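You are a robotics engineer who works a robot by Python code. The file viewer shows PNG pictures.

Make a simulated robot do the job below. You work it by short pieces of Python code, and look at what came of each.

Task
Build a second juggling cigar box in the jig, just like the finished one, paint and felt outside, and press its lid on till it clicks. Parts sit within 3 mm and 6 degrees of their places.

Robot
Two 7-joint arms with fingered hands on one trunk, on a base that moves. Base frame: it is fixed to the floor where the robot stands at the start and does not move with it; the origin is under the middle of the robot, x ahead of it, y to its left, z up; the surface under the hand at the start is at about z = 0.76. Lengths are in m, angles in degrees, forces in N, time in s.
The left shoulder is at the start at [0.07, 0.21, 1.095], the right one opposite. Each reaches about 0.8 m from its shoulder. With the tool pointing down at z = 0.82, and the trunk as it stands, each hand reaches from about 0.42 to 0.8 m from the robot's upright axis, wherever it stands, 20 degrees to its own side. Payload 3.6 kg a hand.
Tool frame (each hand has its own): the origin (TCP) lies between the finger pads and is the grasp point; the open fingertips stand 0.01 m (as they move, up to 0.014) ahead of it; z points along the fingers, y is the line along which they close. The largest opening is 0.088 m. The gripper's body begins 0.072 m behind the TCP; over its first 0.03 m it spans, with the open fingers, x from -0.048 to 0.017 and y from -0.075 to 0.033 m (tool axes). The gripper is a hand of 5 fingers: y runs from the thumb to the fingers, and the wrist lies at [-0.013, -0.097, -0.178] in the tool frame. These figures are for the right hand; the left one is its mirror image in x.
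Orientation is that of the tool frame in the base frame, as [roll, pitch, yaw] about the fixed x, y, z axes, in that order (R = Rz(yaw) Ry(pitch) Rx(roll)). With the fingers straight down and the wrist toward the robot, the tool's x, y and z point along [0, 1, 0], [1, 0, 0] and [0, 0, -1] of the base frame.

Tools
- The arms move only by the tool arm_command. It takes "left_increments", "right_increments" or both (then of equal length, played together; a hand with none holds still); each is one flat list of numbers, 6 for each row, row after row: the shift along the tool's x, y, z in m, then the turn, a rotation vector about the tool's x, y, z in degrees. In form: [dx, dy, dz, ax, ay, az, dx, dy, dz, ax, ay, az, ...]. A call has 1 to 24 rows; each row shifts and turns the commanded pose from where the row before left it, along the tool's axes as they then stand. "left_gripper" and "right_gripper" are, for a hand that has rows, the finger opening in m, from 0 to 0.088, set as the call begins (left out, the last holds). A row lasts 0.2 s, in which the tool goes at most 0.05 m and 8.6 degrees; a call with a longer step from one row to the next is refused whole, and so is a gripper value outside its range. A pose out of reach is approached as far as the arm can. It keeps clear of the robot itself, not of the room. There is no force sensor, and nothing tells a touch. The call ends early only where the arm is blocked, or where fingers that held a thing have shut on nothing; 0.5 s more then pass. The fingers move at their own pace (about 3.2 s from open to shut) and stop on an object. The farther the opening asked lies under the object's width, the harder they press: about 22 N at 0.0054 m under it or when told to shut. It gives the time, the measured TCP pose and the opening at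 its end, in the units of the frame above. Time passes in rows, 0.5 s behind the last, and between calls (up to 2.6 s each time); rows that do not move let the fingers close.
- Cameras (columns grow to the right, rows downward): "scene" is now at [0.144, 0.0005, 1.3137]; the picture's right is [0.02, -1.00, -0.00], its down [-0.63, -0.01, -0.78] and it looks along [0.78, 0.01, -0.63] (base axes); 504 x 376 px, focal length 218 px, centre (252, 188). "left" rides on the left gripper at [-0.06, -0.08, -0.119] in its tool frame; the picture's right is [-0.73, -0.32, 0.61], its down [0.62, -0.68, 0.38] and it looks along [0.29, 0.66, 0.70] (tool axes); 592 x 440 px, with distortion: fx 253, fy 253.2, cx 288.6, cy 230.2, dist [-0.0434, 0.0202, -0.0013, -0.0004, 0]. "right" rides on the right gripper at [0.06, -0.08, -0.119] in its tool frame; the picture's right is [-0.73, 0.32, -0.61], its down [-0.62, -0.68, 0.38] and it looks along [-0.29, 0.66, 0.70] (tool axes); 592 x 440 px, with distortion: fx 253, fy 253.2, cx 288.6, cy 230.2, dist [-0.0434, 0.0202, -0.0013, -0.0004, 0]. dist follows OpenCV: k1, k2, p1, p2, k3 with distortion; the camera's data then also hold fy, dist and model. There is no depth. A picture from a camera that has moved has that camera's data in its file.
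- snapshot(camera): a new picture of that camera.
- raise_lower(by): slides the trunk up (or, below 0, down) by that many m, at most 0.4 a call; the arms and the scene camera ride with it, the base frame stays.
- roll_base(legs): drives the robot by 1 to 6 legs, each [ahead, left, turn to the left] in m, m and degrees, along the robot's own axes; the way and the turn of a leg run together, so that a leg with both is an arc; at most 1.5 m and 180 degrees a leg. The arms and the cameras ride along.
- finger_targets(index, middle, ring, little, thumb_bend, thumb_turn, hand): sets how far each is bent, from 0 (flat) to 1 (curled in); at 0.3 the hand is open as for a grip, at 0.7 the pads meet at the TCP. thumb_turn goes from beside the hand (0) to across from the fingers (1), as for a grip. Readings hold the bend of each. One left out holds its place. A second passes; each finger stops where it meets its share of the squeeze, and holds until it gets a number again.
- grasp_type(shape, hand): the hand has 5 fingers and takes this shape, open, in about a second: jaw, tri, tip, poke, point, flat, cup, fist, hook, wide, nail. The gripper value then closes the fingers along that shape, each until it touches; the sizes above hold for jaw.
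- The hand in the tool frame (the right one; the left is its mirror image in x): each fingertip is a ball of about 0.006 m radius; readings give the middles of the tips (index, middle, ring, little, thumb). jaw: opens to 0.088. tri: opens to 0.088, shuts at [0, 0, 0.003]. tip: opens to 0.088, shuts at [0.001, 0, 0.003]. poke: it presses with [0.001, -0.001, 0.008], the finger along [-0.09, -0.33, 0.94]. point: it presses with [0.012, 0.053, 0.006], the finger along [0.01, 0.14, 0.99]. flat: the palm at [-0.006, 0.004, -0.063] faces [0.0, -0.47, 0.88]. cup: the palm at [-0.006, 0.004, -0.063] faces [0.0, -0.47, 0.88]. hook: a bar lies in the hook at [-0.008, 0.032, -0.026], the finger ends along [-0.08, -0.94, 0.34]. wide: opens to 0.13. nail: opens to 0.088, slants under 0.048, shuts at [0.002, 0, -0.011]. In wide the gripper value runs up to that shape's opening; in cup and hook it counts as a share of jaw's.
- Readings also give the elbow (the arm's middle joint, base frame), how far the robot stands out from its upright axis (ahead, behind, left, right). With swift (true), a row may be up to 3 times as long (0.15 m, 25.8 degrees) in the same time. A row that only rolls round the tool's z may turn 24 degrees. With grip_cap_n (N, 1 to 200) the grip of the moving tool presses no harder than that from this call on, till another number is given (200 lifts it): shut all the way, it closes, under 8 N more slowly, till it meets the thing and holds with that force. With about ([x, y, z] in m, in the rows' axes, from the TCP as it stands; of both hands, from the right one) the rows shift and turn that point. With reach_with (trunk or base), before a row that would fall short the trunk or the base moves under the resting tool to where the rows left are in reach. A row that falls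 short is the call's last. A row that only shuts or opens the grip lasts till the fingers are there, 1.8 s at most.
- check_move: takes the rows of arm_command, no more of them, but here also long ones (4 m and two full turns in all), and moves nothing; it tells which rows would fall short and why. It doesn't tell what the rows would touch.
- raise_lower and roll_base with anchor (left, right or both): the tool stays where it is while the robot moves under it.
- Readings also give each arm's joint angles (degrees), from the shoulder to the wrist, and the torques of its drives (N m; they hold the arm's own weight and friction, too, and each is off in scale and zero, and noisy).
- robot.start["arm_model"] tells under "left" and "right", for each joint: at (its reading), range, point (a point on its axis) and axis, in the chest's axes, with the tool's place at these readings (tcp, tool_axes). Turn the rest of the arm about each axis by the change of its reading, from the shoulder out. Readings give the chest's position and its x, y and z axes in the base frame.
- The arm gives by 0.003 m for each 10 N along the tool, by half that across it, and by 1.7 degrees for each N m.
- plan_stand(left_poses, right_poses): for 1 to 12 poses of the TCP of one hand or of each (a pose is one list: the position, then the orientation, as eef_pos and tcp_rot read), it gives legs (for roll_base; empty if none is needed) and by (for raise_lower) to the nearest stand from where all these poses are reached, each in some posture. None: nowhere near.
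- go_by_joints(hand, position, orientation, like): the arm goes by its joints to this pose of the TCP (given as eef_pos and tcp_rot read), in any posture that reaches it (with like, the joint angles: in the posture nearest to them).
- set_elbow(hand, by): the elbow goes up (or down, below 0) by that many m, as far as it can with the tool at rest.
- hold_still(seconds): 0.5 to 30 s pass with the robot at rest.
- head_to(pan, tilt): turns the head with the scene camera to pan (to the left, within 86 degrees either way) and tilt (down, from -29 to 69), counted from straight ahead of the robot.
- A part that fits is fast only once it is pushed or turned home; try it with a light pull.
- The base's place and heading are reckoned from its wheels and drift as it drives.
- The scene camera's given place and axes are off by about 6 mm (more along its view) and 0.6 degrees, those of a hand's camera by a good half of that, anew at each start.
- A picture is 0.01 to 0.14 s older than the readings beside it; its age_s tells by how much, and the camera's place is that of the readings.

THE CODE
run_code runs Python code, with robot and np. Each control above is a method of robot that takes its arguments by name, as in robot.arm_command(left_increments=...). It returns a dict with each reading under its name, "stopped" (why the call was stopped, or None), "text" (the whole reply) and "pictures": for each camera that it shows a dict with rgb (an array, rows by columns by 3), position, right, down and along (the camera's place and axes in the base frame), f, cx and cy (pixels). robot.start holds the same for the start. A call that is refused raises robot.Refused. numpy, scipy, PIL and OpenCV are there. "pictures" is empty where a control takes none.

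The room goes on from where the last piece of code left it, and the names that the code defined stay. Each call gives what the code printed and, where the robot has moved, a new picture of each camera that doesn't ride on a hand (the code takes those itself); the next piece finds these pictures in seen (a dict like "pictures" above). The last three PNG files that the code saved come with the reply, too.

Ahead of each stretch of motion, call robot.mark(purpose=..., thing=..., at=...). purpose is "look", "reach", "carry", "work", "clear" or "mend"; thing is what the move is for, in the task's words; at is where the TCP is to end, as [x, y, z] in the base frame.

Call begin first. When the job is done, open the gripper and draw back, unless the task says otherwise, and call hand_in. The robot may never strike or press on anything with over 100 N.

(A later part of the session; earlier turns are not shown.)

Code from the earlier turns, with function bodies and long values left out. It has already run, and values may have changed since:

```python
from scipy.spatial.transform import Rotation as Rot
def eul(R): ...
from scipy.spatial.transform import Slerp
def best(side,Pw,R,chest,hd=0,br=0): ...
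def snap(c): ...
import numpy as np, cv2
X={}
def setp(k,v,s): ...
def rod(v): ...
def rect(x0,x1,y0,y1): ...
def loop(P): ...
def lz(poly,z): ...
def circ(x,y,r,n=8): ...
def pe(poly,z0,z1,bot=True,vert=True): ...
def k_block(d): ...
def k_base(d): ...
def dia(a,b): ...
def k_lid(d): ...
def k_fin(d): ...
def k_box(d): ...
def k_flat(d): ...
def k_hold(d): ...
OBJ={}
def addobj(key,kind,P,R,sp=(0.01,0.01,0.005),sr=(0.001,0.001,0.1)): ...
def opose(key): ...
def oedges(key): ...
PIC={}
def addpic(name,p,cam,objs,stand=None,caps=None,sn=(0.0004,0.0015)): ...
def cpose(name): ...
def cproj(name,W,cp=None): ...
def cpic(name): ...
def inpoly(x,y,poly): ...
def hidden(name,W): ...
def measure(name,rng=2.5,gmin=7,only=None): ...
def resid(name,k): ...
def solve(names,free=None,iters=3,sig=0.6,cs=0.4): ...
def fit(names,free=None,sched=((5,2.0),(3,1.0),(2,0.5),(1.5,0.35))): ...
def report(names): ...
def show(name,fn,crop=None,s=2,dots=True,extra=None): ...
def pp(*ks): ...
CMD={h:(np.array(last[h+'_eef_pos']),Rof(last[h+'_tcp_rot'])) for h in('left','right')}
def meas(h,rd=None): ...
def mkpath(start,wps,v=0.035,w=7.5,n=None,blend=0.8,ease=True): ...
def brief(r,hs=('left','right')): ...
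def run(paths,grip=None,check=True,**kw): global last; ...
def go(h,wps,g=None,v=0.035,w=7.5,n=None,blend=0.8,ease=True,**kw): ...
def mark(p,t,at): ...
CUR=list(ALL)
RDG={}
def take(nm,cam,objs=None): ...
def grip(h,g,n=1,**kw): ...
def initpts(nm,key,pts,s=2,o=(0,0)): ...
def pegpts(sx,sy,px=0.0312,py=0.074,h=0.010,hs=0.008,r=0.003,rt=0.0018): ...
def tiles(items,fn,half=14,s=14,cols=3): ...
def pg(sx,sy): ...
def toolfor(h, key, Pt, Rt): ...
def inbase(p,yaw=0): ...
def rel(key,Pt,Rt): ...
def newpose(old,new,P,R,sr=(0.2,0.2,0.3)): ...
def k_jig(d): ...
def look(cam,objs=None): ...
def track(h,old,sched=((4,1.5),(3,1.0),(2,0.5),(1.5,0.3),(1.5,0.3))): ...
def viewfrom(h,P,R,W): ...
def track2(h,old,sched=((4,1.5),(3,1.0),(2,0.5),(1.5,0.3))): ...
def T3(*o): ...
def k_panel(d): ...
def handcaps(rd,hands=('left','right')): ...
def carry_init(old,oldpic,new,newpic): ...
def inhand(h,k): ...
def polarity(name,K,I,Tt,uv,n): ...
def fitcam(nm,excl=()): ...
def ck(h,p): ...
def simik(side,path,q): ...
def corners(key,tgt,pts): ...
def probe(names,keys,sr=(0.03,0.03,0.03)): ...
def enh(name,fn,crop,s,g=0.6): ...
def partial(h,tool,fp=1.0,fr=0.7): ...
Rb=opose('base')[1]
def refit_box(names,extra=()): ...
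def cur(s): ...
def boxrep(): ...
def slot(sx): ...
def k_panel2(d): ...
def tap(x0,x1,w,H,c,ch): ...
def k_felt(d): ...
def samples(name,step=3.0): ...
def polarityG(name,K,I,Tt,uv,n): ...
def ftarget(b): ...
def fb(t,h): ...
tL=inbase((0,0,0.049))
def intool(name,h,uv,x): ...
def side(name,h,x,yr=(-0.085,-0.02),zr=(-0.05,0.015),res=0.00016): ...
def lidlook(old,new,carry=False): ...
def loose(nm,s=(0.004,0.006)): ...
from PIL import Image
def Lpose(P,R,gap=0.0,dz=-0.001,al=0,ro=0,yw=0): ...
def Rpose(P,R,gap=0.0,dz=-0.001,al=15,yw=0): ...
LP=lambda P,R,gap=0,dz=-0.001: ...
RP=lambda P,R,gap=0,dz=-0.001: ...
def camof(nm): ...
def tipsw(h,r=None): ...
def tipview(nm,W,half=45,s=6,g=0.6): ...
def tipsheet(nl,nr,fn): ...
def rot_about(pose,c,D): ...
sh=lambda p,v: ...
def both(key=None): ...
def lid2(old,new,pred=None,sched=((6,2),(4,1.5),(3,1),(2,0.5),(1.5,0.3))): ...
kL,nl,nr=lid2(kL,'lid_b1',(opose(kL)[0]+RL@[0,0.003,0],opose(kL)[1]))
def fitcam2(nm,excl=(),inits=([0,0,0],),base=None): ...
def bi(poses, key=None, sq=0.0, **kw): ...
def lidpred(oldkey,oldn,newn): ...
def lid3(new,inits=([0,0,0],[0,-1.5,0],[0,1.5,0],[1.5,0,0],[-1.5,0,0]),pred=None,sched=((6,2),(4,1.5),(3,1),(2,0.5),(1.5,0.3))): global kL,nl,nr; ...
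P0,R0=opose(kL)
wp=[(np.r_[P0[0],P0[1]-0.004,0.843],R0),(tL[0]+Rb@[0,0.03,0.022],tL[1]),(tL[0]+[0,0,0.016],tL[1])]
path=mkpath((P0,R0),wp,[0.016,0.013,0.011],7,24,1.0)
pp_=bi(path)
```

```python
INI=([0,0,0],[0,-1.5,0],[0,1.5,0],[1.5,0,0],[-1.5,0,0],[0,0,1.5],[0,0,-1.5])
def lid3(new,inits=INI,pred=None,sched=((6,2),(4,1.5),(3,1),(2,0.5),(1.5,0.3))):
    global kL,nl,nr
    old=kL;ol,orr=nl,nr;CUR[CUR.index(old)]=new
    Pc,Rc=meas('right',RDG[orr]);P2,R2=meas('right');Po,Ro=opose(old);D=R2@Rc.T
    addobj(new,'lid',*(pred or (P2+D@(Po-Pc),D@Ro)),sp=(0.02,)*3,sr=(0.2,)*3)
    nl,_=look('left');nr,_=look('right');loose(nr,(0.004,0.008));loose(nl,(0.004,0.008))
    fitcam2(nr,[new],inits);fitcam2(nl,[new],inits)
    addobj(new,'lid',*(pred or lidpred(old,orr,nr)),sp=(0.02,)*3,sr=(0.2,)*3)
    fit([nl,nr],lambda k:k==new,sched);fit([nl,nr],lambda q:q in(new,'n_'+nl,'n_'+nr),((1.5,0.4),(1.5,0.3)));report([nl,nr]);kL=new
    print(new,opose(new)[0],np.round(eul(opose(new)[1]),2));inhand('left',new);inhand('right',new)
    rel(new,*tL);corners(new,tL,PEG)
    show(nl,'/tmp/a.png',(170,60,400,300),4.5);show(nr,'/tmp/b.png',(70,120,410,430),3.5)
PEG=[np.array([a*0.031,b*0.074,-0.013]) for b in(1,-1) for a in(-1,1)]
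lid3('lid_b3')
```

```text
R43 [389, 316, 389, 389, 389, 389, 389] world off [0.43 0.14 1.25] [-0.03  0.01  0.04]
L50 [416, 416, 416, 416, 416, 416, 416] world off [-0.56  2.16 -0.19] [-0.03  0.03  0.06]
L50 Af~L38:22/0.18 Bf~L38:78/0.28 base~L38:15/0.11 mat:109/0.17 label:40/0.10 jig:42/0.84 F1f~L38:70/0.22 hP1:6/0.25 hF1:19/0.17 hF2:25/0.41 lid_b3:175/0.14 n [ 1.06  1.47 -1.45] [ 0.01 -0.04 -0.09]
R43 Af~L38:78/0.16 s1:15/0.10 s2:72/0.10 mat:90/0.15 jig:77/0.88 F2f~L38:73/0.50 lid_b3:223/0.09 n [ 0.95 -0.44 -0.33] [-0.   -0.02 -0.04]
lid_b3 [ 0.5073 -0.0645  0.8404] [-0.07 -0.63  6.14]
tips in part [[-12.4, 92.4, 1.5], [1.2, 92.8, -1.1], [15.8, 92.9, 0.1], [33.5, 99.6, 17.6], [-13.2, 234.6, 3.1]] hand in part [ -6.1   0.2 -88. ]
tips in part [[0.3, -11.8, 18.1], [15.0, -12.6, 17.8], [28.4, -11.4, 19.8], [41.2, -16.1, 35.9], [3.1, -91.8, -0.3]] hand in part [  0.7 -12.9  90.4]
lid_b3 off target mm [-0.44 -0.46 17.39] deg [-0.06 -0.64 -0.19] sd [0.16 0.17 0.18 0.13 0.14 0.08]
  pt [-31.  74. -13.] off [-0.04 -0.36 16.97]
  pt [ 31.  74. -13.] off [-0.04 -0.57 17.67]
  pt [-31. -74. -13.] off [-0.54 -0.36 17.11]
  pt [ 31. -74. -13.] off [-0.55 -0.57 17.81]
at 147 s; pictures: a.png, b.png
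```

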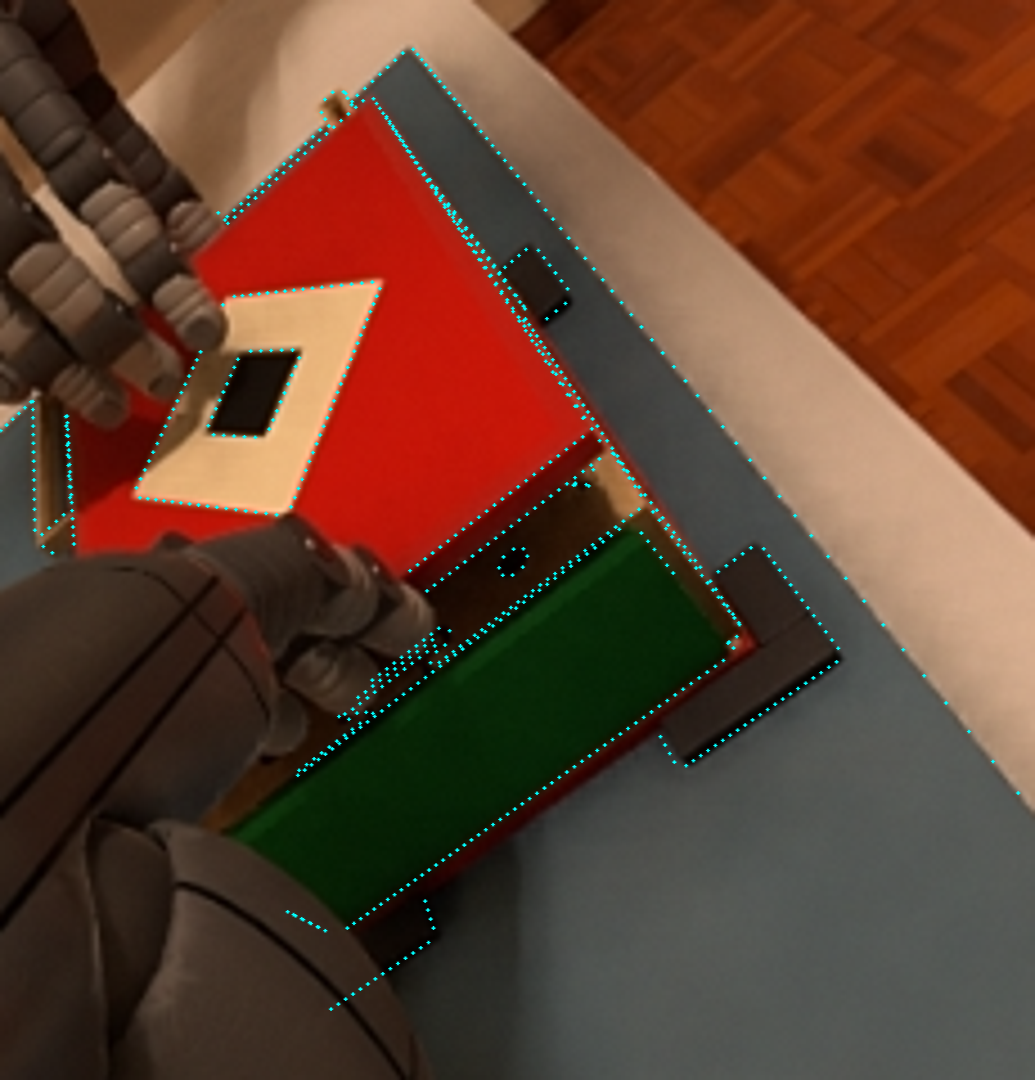

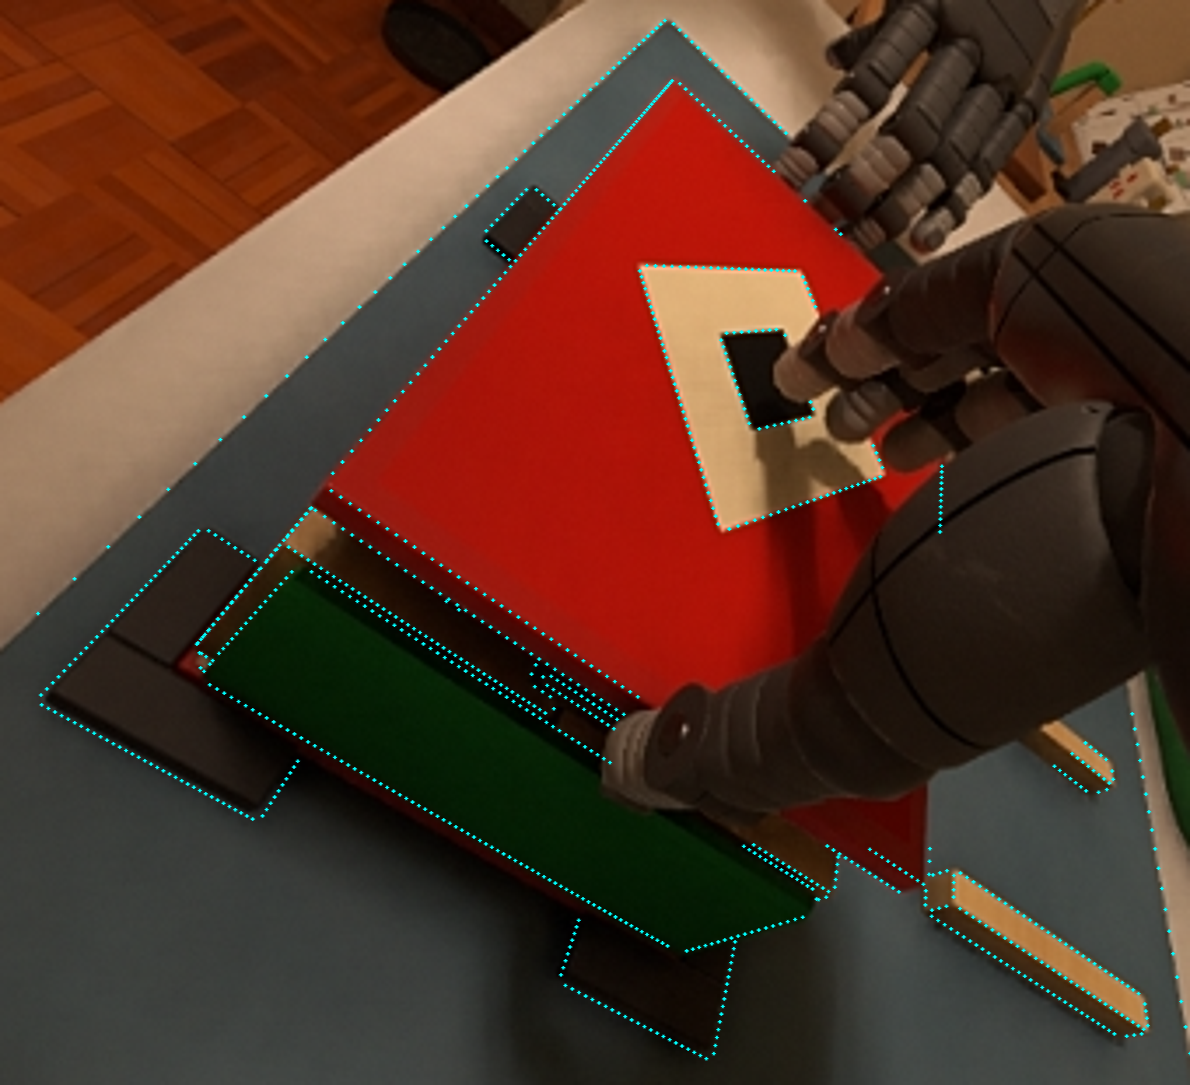

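```python
boxrep()
def lower(dz,n,off=(0,0),sq=0):
    P0,R0=opose(kL);T=(tL[0]+tL[1]@np.array([off[0],off[1],dz])*1e-3,tL[1]);sl=Slerp([0,1],Rot.from_matrix([R0,T[1]]));out=[]
    for i in range(1,n+1):
        u=i/n;f=min(1,u*1.7);z=0.5-0.5*np.cos(np.pi*(0.15+0.85*u)) if n>2 else u
        out.append((np.r_[P0[:2]+(T[0][:2]-P0[:2])*f,P0[2]+(T[0][2]-P0[2])*z],sl(f).as_matrix()))
    return bi(out,sq=sq)
pp_=lower(8.6,4)
mark('carry','lid',pp_['right'][-1][0])
r=run(pp_)
lid3('lid_b4')
```

```text
base~L38 [507.63 -64.32 774.05] [0.   0.   6.31] sd [0.18 0.5  0.1  0.03 0.03 0.19]
   Af~L38 [  0.31 -73.53  43.  ] [0.   0.01 0.09] sd [0.26 0.32 0.21 0.23 0.18 0.31]
   Bf~L38 [ 0.32 73.92 42.99] [   0.     -0.06 -179.78] sd [0.17 0.22 0.28 0.24 0.21 0.22]
   P1f~L38 [50.76 -0.58 42.4 ] [   0.      0.   -179.95] sd [0.88 1.   0.96 0.28 0.28 0.56]
   P2f~L38 [-49.85  -0.3   41.91] [-0.    0.01 -0.  ] sd [0.24 0.97 0.97 0.28 0.27 0.2 ]
   F1f~L38 [ 0.72 83.7  42.64] [  0.02  -0.09 -89.77] sd [0.36 0.36 0.69 0.24 0.27 0.32]
   F2f~L38 [  0.58 -83.94  42.94] [ 0.    0.   90.12] sd [0.75 0.73 0.52 0.28 0.28 0.56]
t 148.1 stopped None chest [0.1153, -0.1413, 1.1689]
left [0.4774 0.0972 0.8214] [179.9, 5.7, 8.5] w 0.1298 err mm [-0.9  0.8  1.4] deg [-0.35 -0.11  0.03] 
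   q [82.9, 73.3, -115.5, 113.7, 114.3, -40.4, -61.5] tq [7.86, -2.23, 4.81, 1.46, 0.97, 0.82, -0.02] 
   tips [[-0.0049, 0.0712, -0.0119], [0.01, 0.0708, -0.0113], [0.0233, 0.0718, -0.0135], [0.0393, 0.0656, -0.0328], [-0.0007, -0.0709, -0.0135]]
right [ 0.5185 -0.1212  0.8428] [166.9, -0.5, -173.2] w 0.0673 err mm [-1.1 -2.4  1.3] deg [-0.11 -0.28 -0.18] 
   q [64.2, 36.9, -89.9, 104.1, 100.4, -38.9, -46.0] tq [16.65, -1.94, 4.51, 3.53, 0.62, 1.29, 0.12] 
   tips [[0.0048, 0.0461, 0.0036], [-0.0099, 0.0452, 0.0035], [-0.0232, 0.0467, 0.0016], [-0.0358, 0.0456, -0.0154], [0.0026, -0.036, 0.0036]]
R44 [327, 304, 221, 328, 306, 327, 304] world off [ 1.69 -1.15  0.07] [-0.02  0.08 -0.1 ]
L51 [366, 366, 366, 366, 367, 366, 366] world off [0.53 1.   0.15] [-0.01 -0.02  0.  ]
L51 Af~L38:22/0.39 Bf~L38:47/0.39 mat:108/0.07 label:51/0.07 jig:42/0.84 F1f~L38:50/0.20 hP1:11/0.26 hF1:19/0.14 hF2:29/0.44 base~L38:15/0.11 lid_b4:178/0.15 n [-0.37  1.16 -0.59] [ 0.05 -0.03 -0.02]
R44 Af~L38:25/0.19 s1:20/0.13 s2:72/0.11 mat:90/0.14 jig:81/0.97 F2f~L38:62/0.47 lid_b4:226/0.12 Bf~L38:6/0.30 n [ 0.83  1.82 -0.7 ] [-0.02  0.03  0.14]
lid_b4 [ 0.508  -0.0648  0.832 ] [ 0.17 -0.55  5.85]
tips in part [[-14.3, 93.0, 1.7], [0.4, 94.1, -0.5], [13.9, 93.7, 0.3], [31.6, 100.8, 17.7], [-16.6, 235.2, 2.3]] hand in part [ -6.3  -0.2 -87.3]
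tips in part [[-0.6, -11.5, 17.8], [14.1, -12.1, 17.5], [27.4, -10.9, 19.4], [40.4, -15.5, 35.5], [2.6, -91.5, -0.6]] hand in part [  1.1 -12.9  90.7]
lid_b4 off target mm [ 0.22 -0.83  8.93] deg [ 0.18 -0.56 -0.49] sd [0.14 0.19 0.21 0.13 0.14 0.09]
  pt [-31.  74. -13.] off [ 0.99 -0.53  8.86]
  pt [ 31.  74. -13.] off [ 0.98 -1.06  9.46]
  pt [-31. -74. -13.] off [-0.28 -0.52  8.39]
  pt [ 31. -74. -13.] off [-0.28 -1.05  8.99]
at 148 s; pictures: scene, a.png, b.png
```

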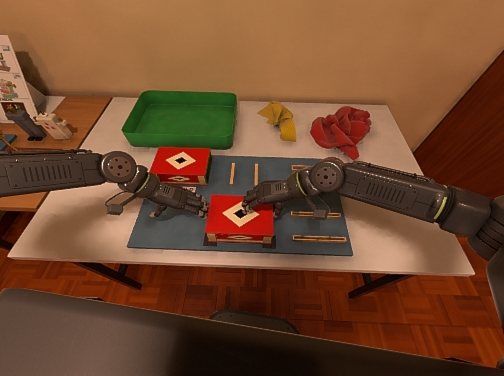

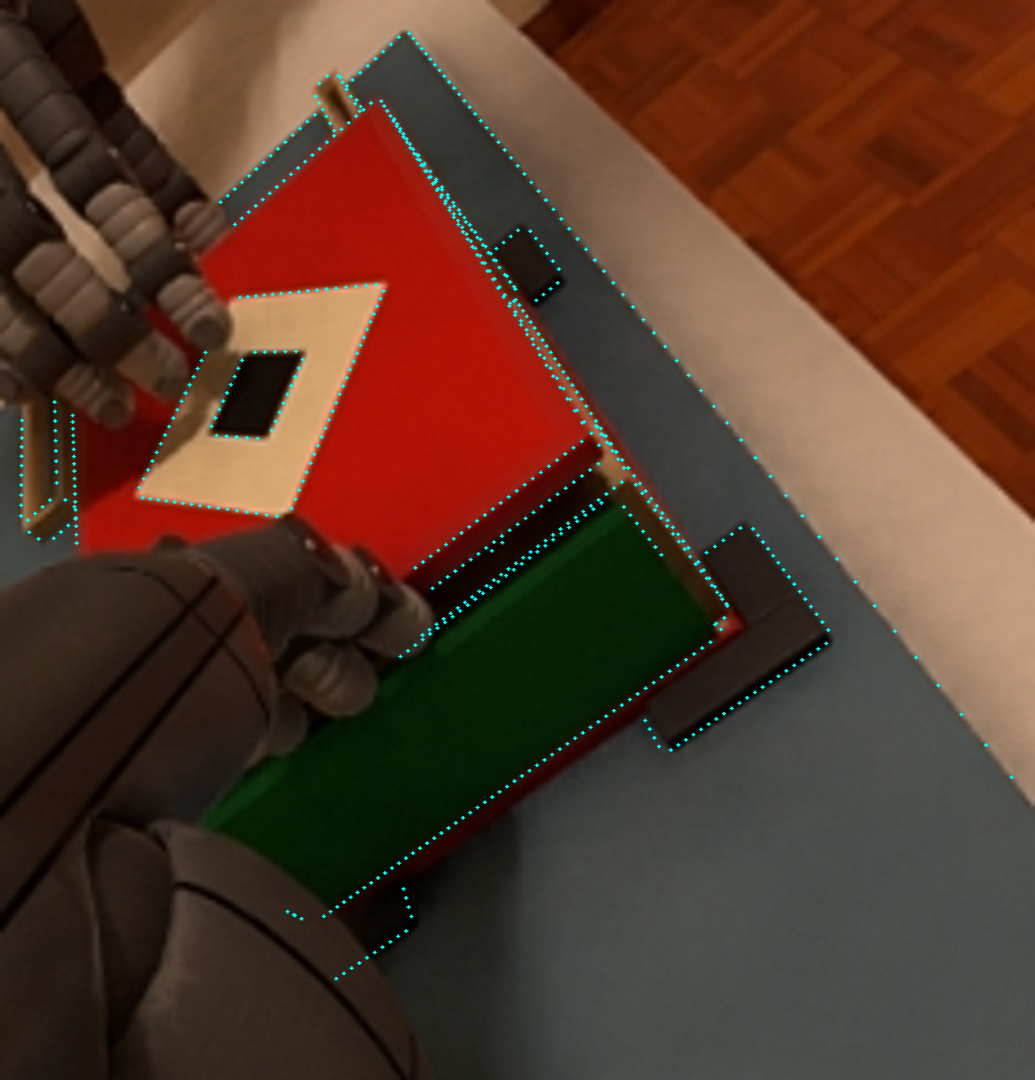

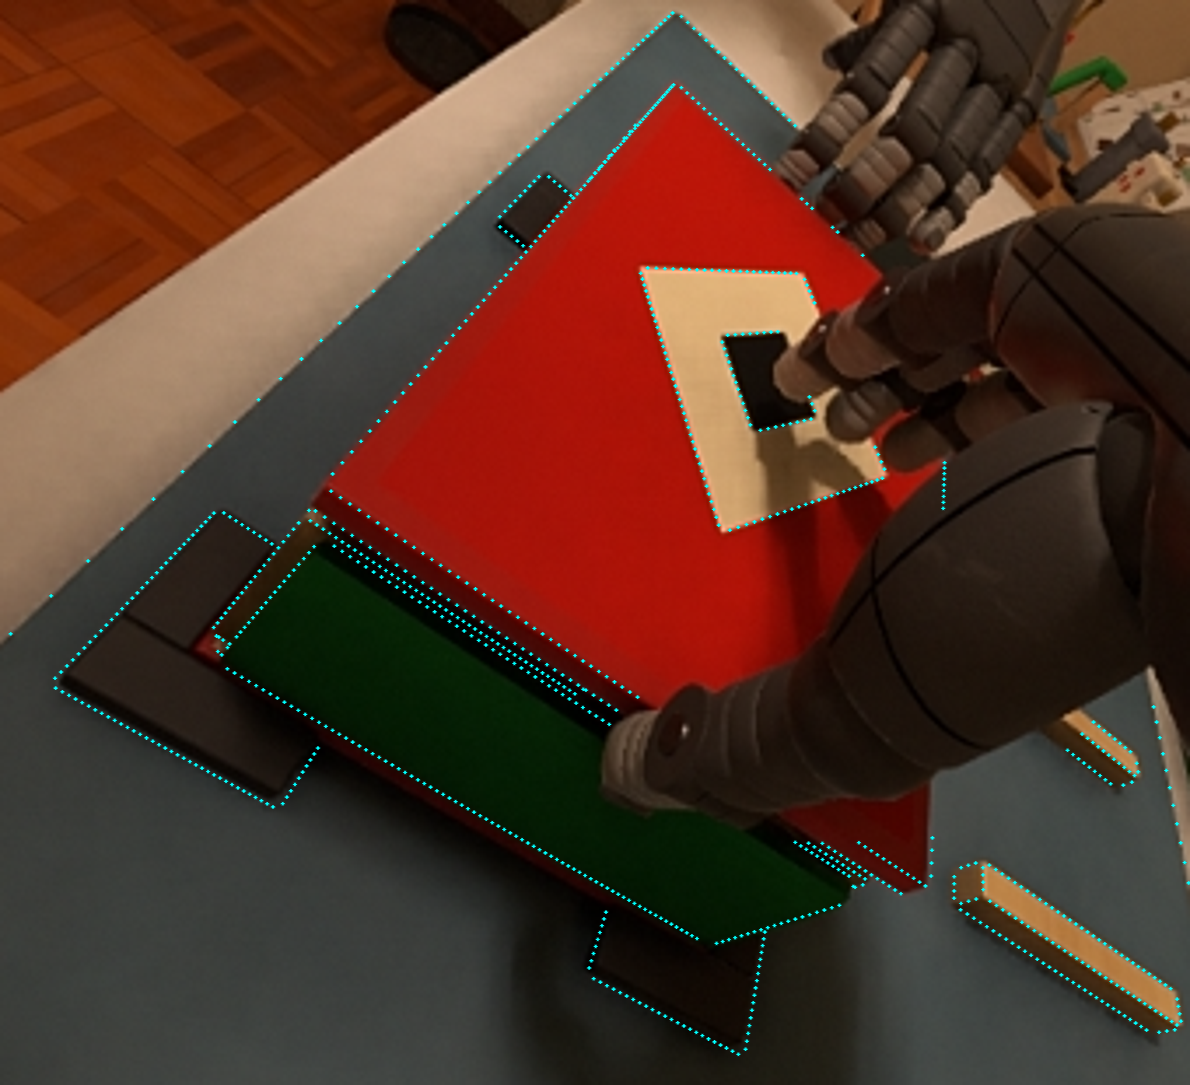

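```python
def bi2(dl,dr):
    return {'left':[(CMD['left'][0]+Rb@np.array(v)*1e-3,CMD['left'][1]) for v in dl],'right':[(CMD['right'][0]+Rb@np.array(v)*1e-3,CMD['right'][1]) for v in dr]}
zs=(-0.4,-1.0,-1.8,-2.9,-4.0)
pp_=bi2([(-0.8,0.75,z-0.3) for z in zs],[(0.5,0.75,z+0.1) for z in zs])
mark('carry','lid',pp_['right'][-1][0])
r=run(pp_)
lid3('lid_b5')
```

```text
t 149.5 stopped None chest [0.1152, -0.1413, 1.1689]
left [0.4761 0.0974 0.8167] [179.9, 5.7, 8.5] w 0.1298 err mm [-1.3  0.4  1. ] deg [-0.35 -0.11  0.03] 
   q [82.1, 73.1, -115.5, 113.4, 114.3, -39.8, -62.1] tq [8.51, -1.95, 4.4, 1.48, 0.87, 0.85, 0.01] 
   tips [[-0.0049, 0.0712, -0.0119], [0.009, 0.0711, -0.0114], [0.0233, 0.0718, -0.0135], [0.0393, 0.0656, -0.0328], [-0.0007, -0.0709, -0.0135]]
right [ 0.519  -0.1211  0.8387] [166.9, -0.5, -173.2] w 0.0672 err mm [-1.  -3.1  1.1] deg [-0.11 -0.28 -0.18] 
   q [63.7, 36.5, -89.9, 103.4, 100.4, -38.8, -46.5] tq [16.78, -2.74, 4.65, 3.26, 0.64, 1.15, 0.12] 
   tips [[0.0048, 0.0461, 0.0036], [-0.0099, 0.0452, 0.0035], [-0.0232, 0.0467, 0.0016], [-0.0358, 0.0456, -0.0154], [0.0026, -0.036, 0.0036]]
R45 [354, 354, 354, 354, 354, 354, 354] world off [ 0.45 -0.31 -0.07] [-0.06  0.07 -0.02]
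L52 [375, 322, 376, 376, 357, 350, 374] world off [-0.85  1.05  0.44] [-0.1  -0.06  0.06]
L52 Af~L38:22/0.20 Bf~L38:35/0.29 base~L38:6/1.19 mat:109/0.10 label:54/0.06 jig:39/0.92 F1f~L38:47/0.14 hP1:12/0.26 hF1:23/0.25 hF2:31/0.39 lid_b5:173/0.16 n [ 0.68  0.38 -1.35] [ 0.08 -0.12 -0.05]
R45 Af~L38:25/0.21 s1:20/0.15 s2:75/0.11 mat:89/0.26 jig:83/0.93 F2f~L38:99/0.63 lid_b5:224/0.12 n [-0.63  0.62  0.3 ] [-0.04  0.07  0.01]
lid_b5 [ 0.5071 -0.0643  0.8275] [-0.12 -0.42  6.89]
tips in part [[-13.0, 92.9, 1.9], [0.8, 93.4, -0.1], [15.2, 93.1, 0.5], [33.0, 99.8, 18.0], [-12.7, 235.1, 3.2]] hand in part [ -6.1   0.  -88.4]
tips in part [[0.5, -12.2, 18.1], [15.2, -13.1, 17.8], [28.5, -12.1, 19.8], [41.4, -17.1, 35.9], [2.3, -92.1, -0.7]] hand in part [  0.9 -13.2  89.7]
lid_b5 off target mm [-0.66 -0.17  4.47] deg [-0.1  -0.43  0.56] sd [0.12 0.19 0.21 0.13 0.14 0.08]
  pt [-31.  74. -13.] off [-1.27 -0.5   4.1 ]
  pt [ 31.  74. -13.] off [-1.28  0.1   4.56]
  pt [-31. -74. -13.] off [ 0.16 -0.49  4.37]
  pt [ 31. -74. -13.] off [0.15 0.11 4.83]
at 150 s; pictures: scene, a.png, b.png
```

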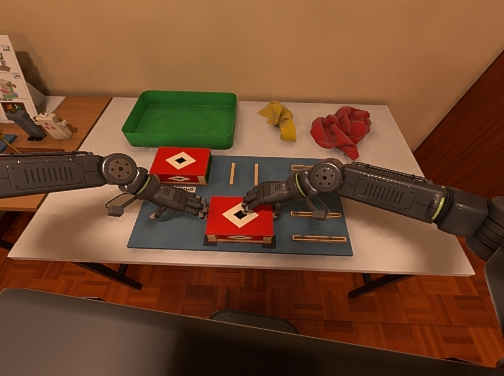

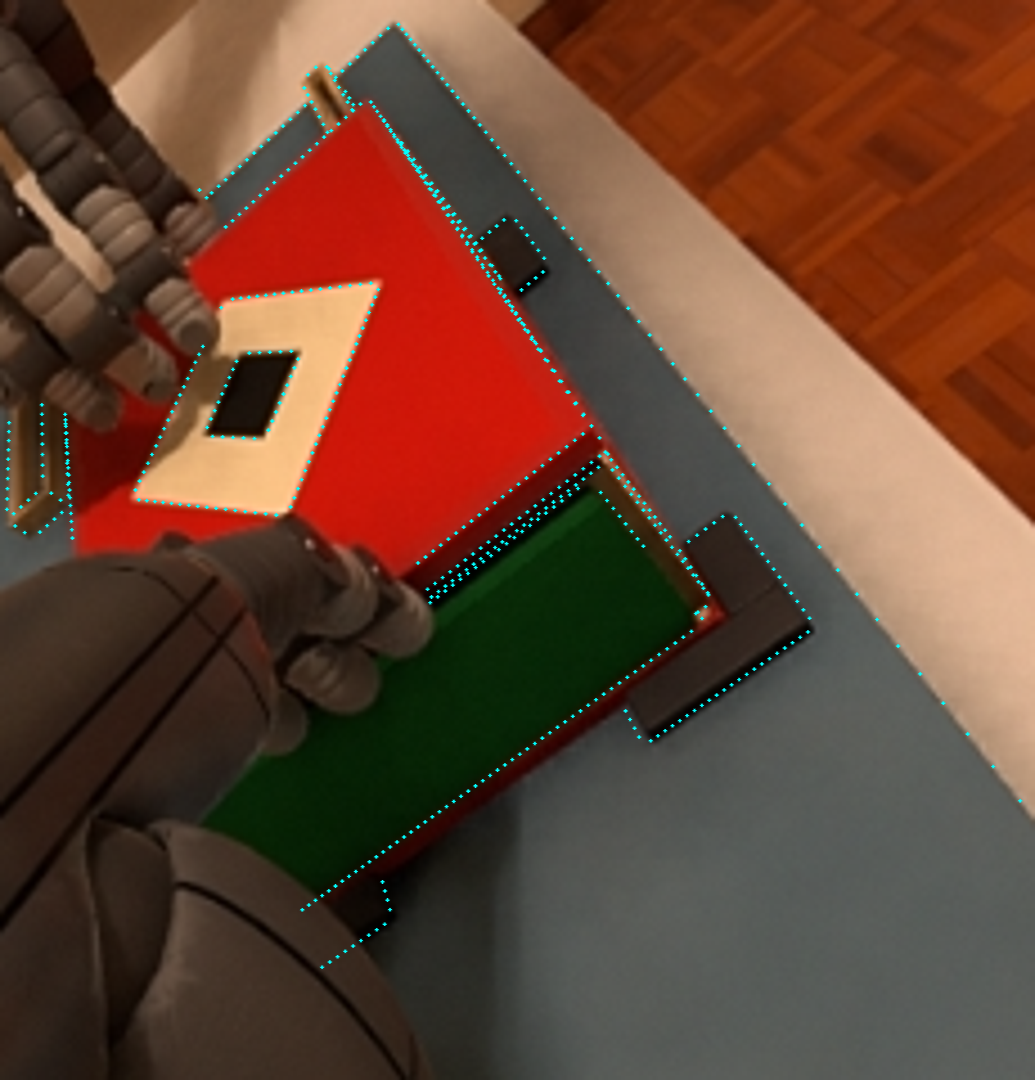

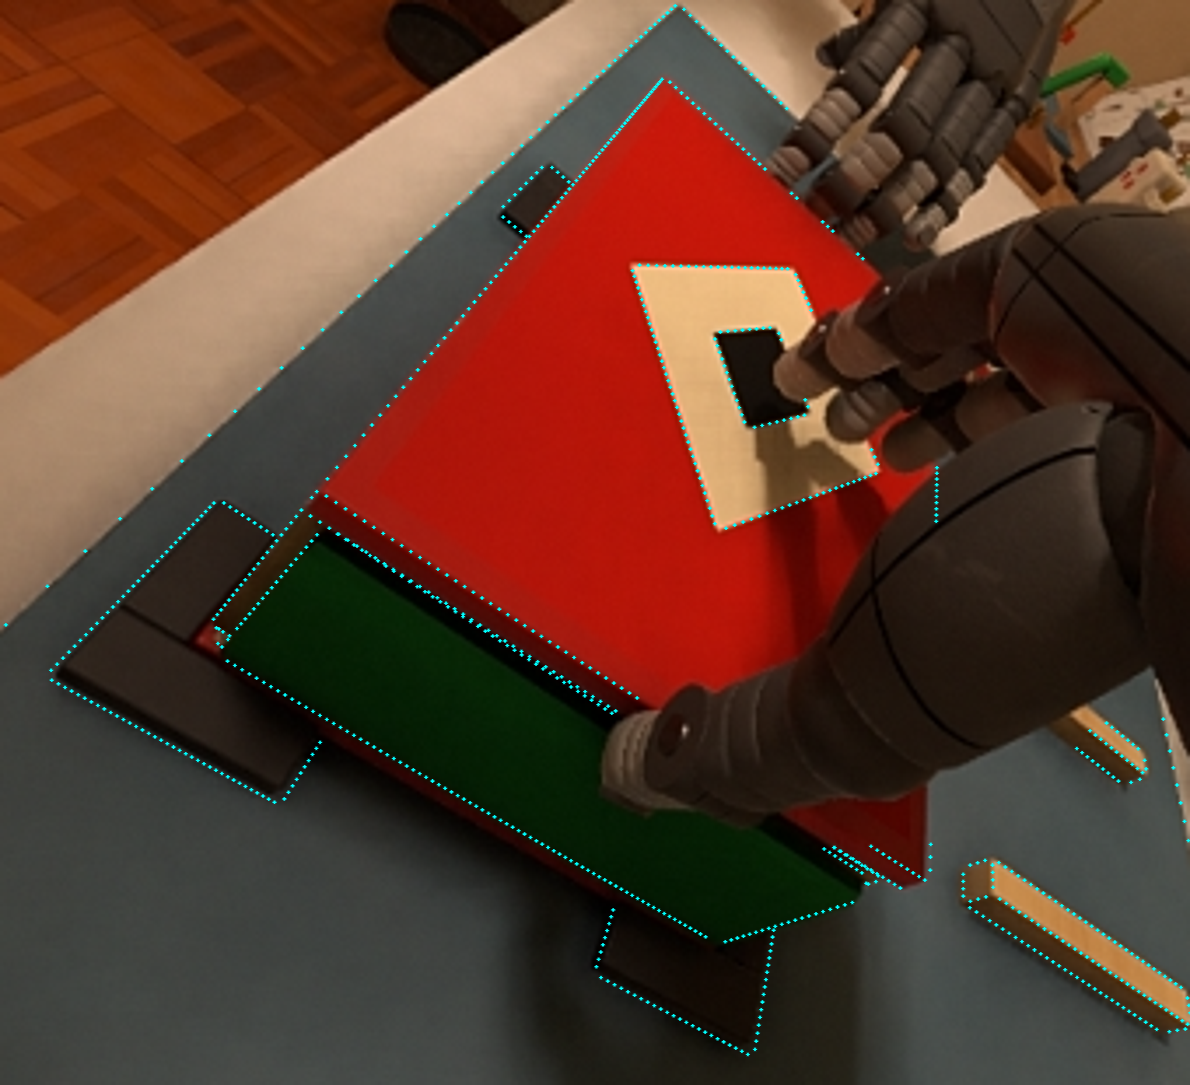

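```python
zs=(-0.5,-1.5,-2.7,-3.9)
pp_=bi2([(0.7,0.1,z+0.15) for z in zs],[(0.0,0.1,z-0.1) for z in zs])
mark('carry','lid',pp_['right'][-1][0])
r=run(pp_)
lid3('lid_b6')
```

```text
t 150.7 stopped None chest [0.115, -0.1412, 1.1689]
left [0.4771 0.0962 0.8125] [179.9, 5.7, 8.5] w 0.1298 err mm [-1.  -1.   0.5] deg [-0.35 -0.11  0.03] 
   q [81.6, 72.6, -115.4, 112.9, 114.5, -39.5, -62.4] tq [8.09, -2.03, 4.82, 1.31, 0.99, 0.87, 0.04] 
   tips [[-0.0049, 0.0712, -0.0119], [0.0098, 0.0703, -0.0113], [0.0233, 0.0718, -0.0135], [0.0393, 0.0656, -0.0328], [-0.0007, -0.0709, -0.0135]]
right [ 0.5198 -0.1203  0.8363] [167.0, -0.5, -173.3] w 0.0674 err mm [-0.2 -2.4  2.7] deg [-0.21 -0.29 -0.28] 
   q [63.3, 36.3, -89.9, 102.8, 100.4, -38.7, -47.1] tq [16.63, -2.79, 4.31, 3.11, 0.54, 1.15, 0.11] 
   tips [[0.0048, 0.0461, 0.0036], [-0.0099, 0.0452, 0.0035], [-0.0232, 0.0467, 0.0016], [-0.0358, 0.0456, -0.0154], [0.0027, -0.0365, 0.0042]]
R46 [317, 317, 317, 317, 317, 317, 317] world off [-0.51 -0.37  0.29] [-0.12  0.02  0.02]
L53 [364, 364, 363, 363, 364, 363, 364] world off [0.65 0.85 0.8 ] [ 0.05 -0.08  0.11]
L53 Af~L38:22/0.58 Bf~L38:33/0.32 base~L38:17/0.10 mat:108/0.08 label:60/0.08 jig:41/1.02 F1f~L38:40/0.15 hP1:15/0.23 hF1:21/0.34 hF2:32/0.29 lid_b6:178/0.12 n [-0.87  0.84 -1.03] [-0.05 -0.09 -0.05]
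R46 Af~L38:25/0.08 s1:20/0.14 s2:70/0.11 mat:88/0.21 jig:82/1.10 F2f~L38:65/0.22 lid_b6:224/0.12 Bf~L38:4/0.09 n [-0.86 -0.24 -0.22] [-0.07  0.02 -0.05]
lid_b6 [ 0.5082 -0.0644  0.8243] [-0.09 -0.19  6.44]
tips in part [[-14.0, 91.8, 0.8], [0.5, 93.2, -1.3], [14.2, 92.2, -0.5], [31.9, 99.0, 17.0], [-14.8, 233.9, 1.9]] hand in part [ -5.9  -0.  -87.9]
tips in part [[0.4, -11.2, 18.8], [15.1, -12.0, 18.6], [28.4, -10.9, 20.6], [41.2, -15.8, 36.7], [2.6, -91.5, -0.5]] hand in part [  0.7 -13.1  90.1]
lid_b6 off target mm [ 0.46 -0.41  1.3 ] deg [-0.07 -0.2   0.1 ] sd [0.11 0.2  0.23 0.13 0.14 0.09]
  pt [-31.  74. -13.] off [ 0.38 -0.48  1.1 ]
  pt [ 31.  74. -13.] off [ 0.38 -0.38  1.32]
  pt [-31. -74. -13.] off [ 0.64 -0.48  1.28]
  pt [ 31. -74. -13.] off [ 0.64 -0.37  1.5 ]
at 151 s; pictures: scene, a.png, b.png
```

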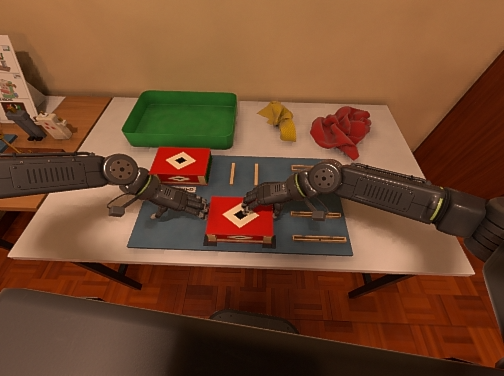

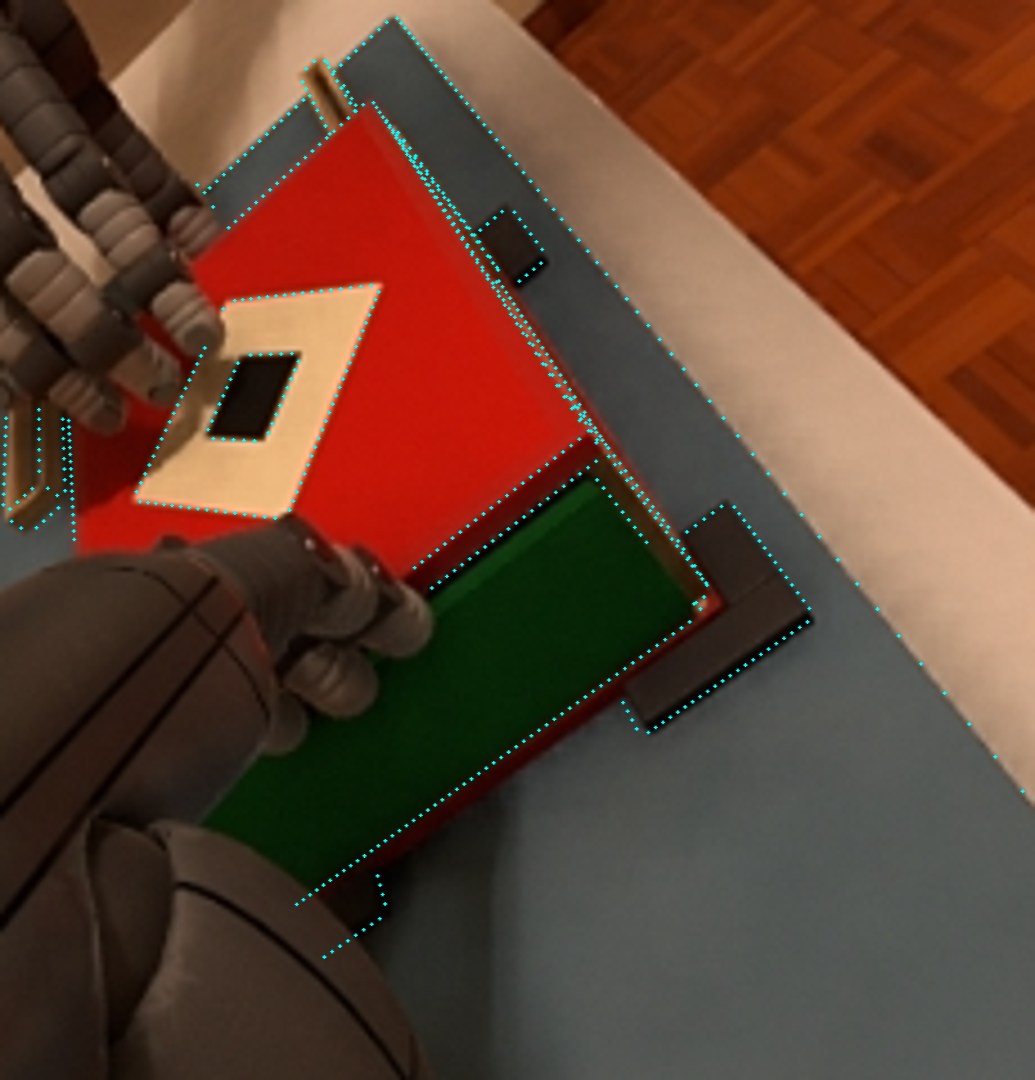

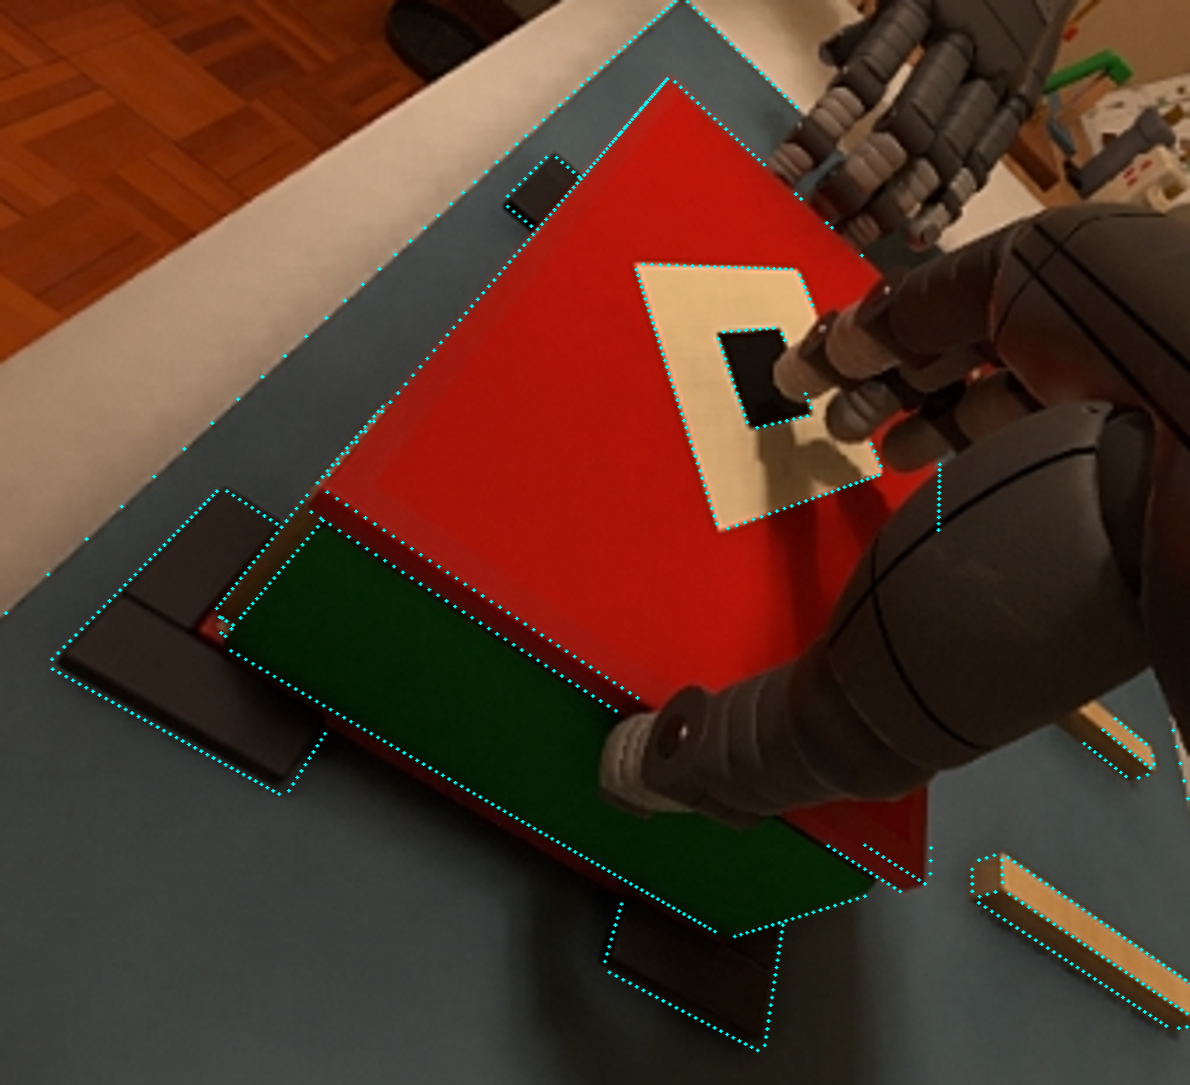

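```python
dl=[(0,2,0),(0,5,0),(0,7,0.5),(0,8,4),(0,8,13),(0,6,24)]
dr=[(0,-1.5,0),(0,-4,0.5),(0,-6,1.5),(0,-6,5),(0,-6,14),(0,-6,23)]
pp_=bi2(dl,dr)
mark('clear','lid',pp_['right'][-1][0])
r=run(pp_,{'right':0.074})
lid3('lid_b7',pred=opose(kL))
show(nl,'/tmp/a.png');show(nr,'/tmp/b.png')
```

```text
t 152.4 stopped None chest [0.1151, -0.1413, 1.1689]
left [0.4763 0.1023 0.8366] [-180.0, 5.6, 8.3] w 0.1299 err mm [-1.1 -0.9  0.6] deg [-0.24 -0.19 -0.18] 
   q [83.8, 75.3, -113.5, 114.9, 114.4, -43.4, -61.0] tq [8.22, -0.31, 4.34, 0.13, 0.39, 0.15, 0.08] 
   tips [[-0.0049, 0.0712, -0.0119], [0.0098, 0.0711, -0.0113], [0.0233, 0.0718, -0.0135], [0.0393, 0.0656, -0.0328], [-0.0007, -0.0709, -0.0135]]
right [ 0.5193 -0.1237  0.8575] [166.8, -0.6, -172.9] w 0.0729 err mm [-1.4  0.2  0.9] deg [-0.02 -0.17  0.12] 
   q [65.1, 37.7, -88.5, 105.3, 101.2, -40.7, -45.4] tq [17.9, 0.52, 4.17, 1.97, 0.3, 0.32, 0.06] 
   tips [[0.0054, 0.0428, 0.003], [-0.0102, 0.043, 0.0037], [-0.0232, 0.0439, 0.0011], [-0.036, 0.0431, -0.0135], [-0.0002, -0.0428, 0.002]]
R47 [306, 306, 306, 306, 306, 306, 306] world off [-0.61  0.68  0.47] [ 0.04  0.05 -0.08]
L54 [353, 353, 353, 353, 353, 353, 353] world off [-0.4   1.57 -0.28] [-0.03 -0.08  0.01]
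L54 Af~L38:20/0.50 Bf~L38:30/0.42 base~L38:15/0.04 mat:109/0.12 label:37/0.08 fin:4/0.09 jig:43/0.95 F1f~L38:40/0.14 hP1:21/0.25 hP2:16/0.18 hF1:26/0.21 hF2:23/0.26 lid_b7:213/0.17 n [ 0.49  1.62 -1.05] [ 0.09 -0.05 -0.03]
R47 Af~L38:23/0.26 s1:8/0.07 s2:69/0.14 mat:88/0.32 jig:63/0.67 F2f~L38:56/0.18 lid_b7:261/0.09 Bf~L38:3/0.23 n [-0.81 -0.8   0.59] [0.02 0.2  0.06]
lid_b7 [ 0.508  -0.0645  0.8241] [-0.11 -0.06  6.33]
tips in part [[-14.4, 97.9, 25.0], [0.2, 98.5, 23.0], [13.9, 98.3, 23.8], [31.5, 105.1, 41.5], [-14.9, 240.1, 26.5]] hand in part [ -5.7   0.1 -88. ]
tips in part [[-1.2, -17.9, 40.2], [14.4, -17.3, 39.4], [27.4, -16.9, 42.0], [40.5, -20.8, 55.9], [5.3, -101.3, 21.4]] hand in part [  0.7 -13.3  90.6]
lid_b7 off target mm [ 0.26 -0.51  1.08] deg [-0.1  -0.07 -0.01] sd [0.14 0.21 0.26 0.14 0.15 0.09]
  pt [-31.  74. -13.] off [ 0.29 -0.53  0.91]
  pt [ 31.  74. -13.] off [ 0.29 -0.54  0.99]
  pt [-31. -74. -13.] off [ 0.27 -0.53  1.16]
  pt [ 31. -74. -13.] off [ 0.27 -0.54  1.24]
at 152 s; pictures: scene, a.png, b.png
```

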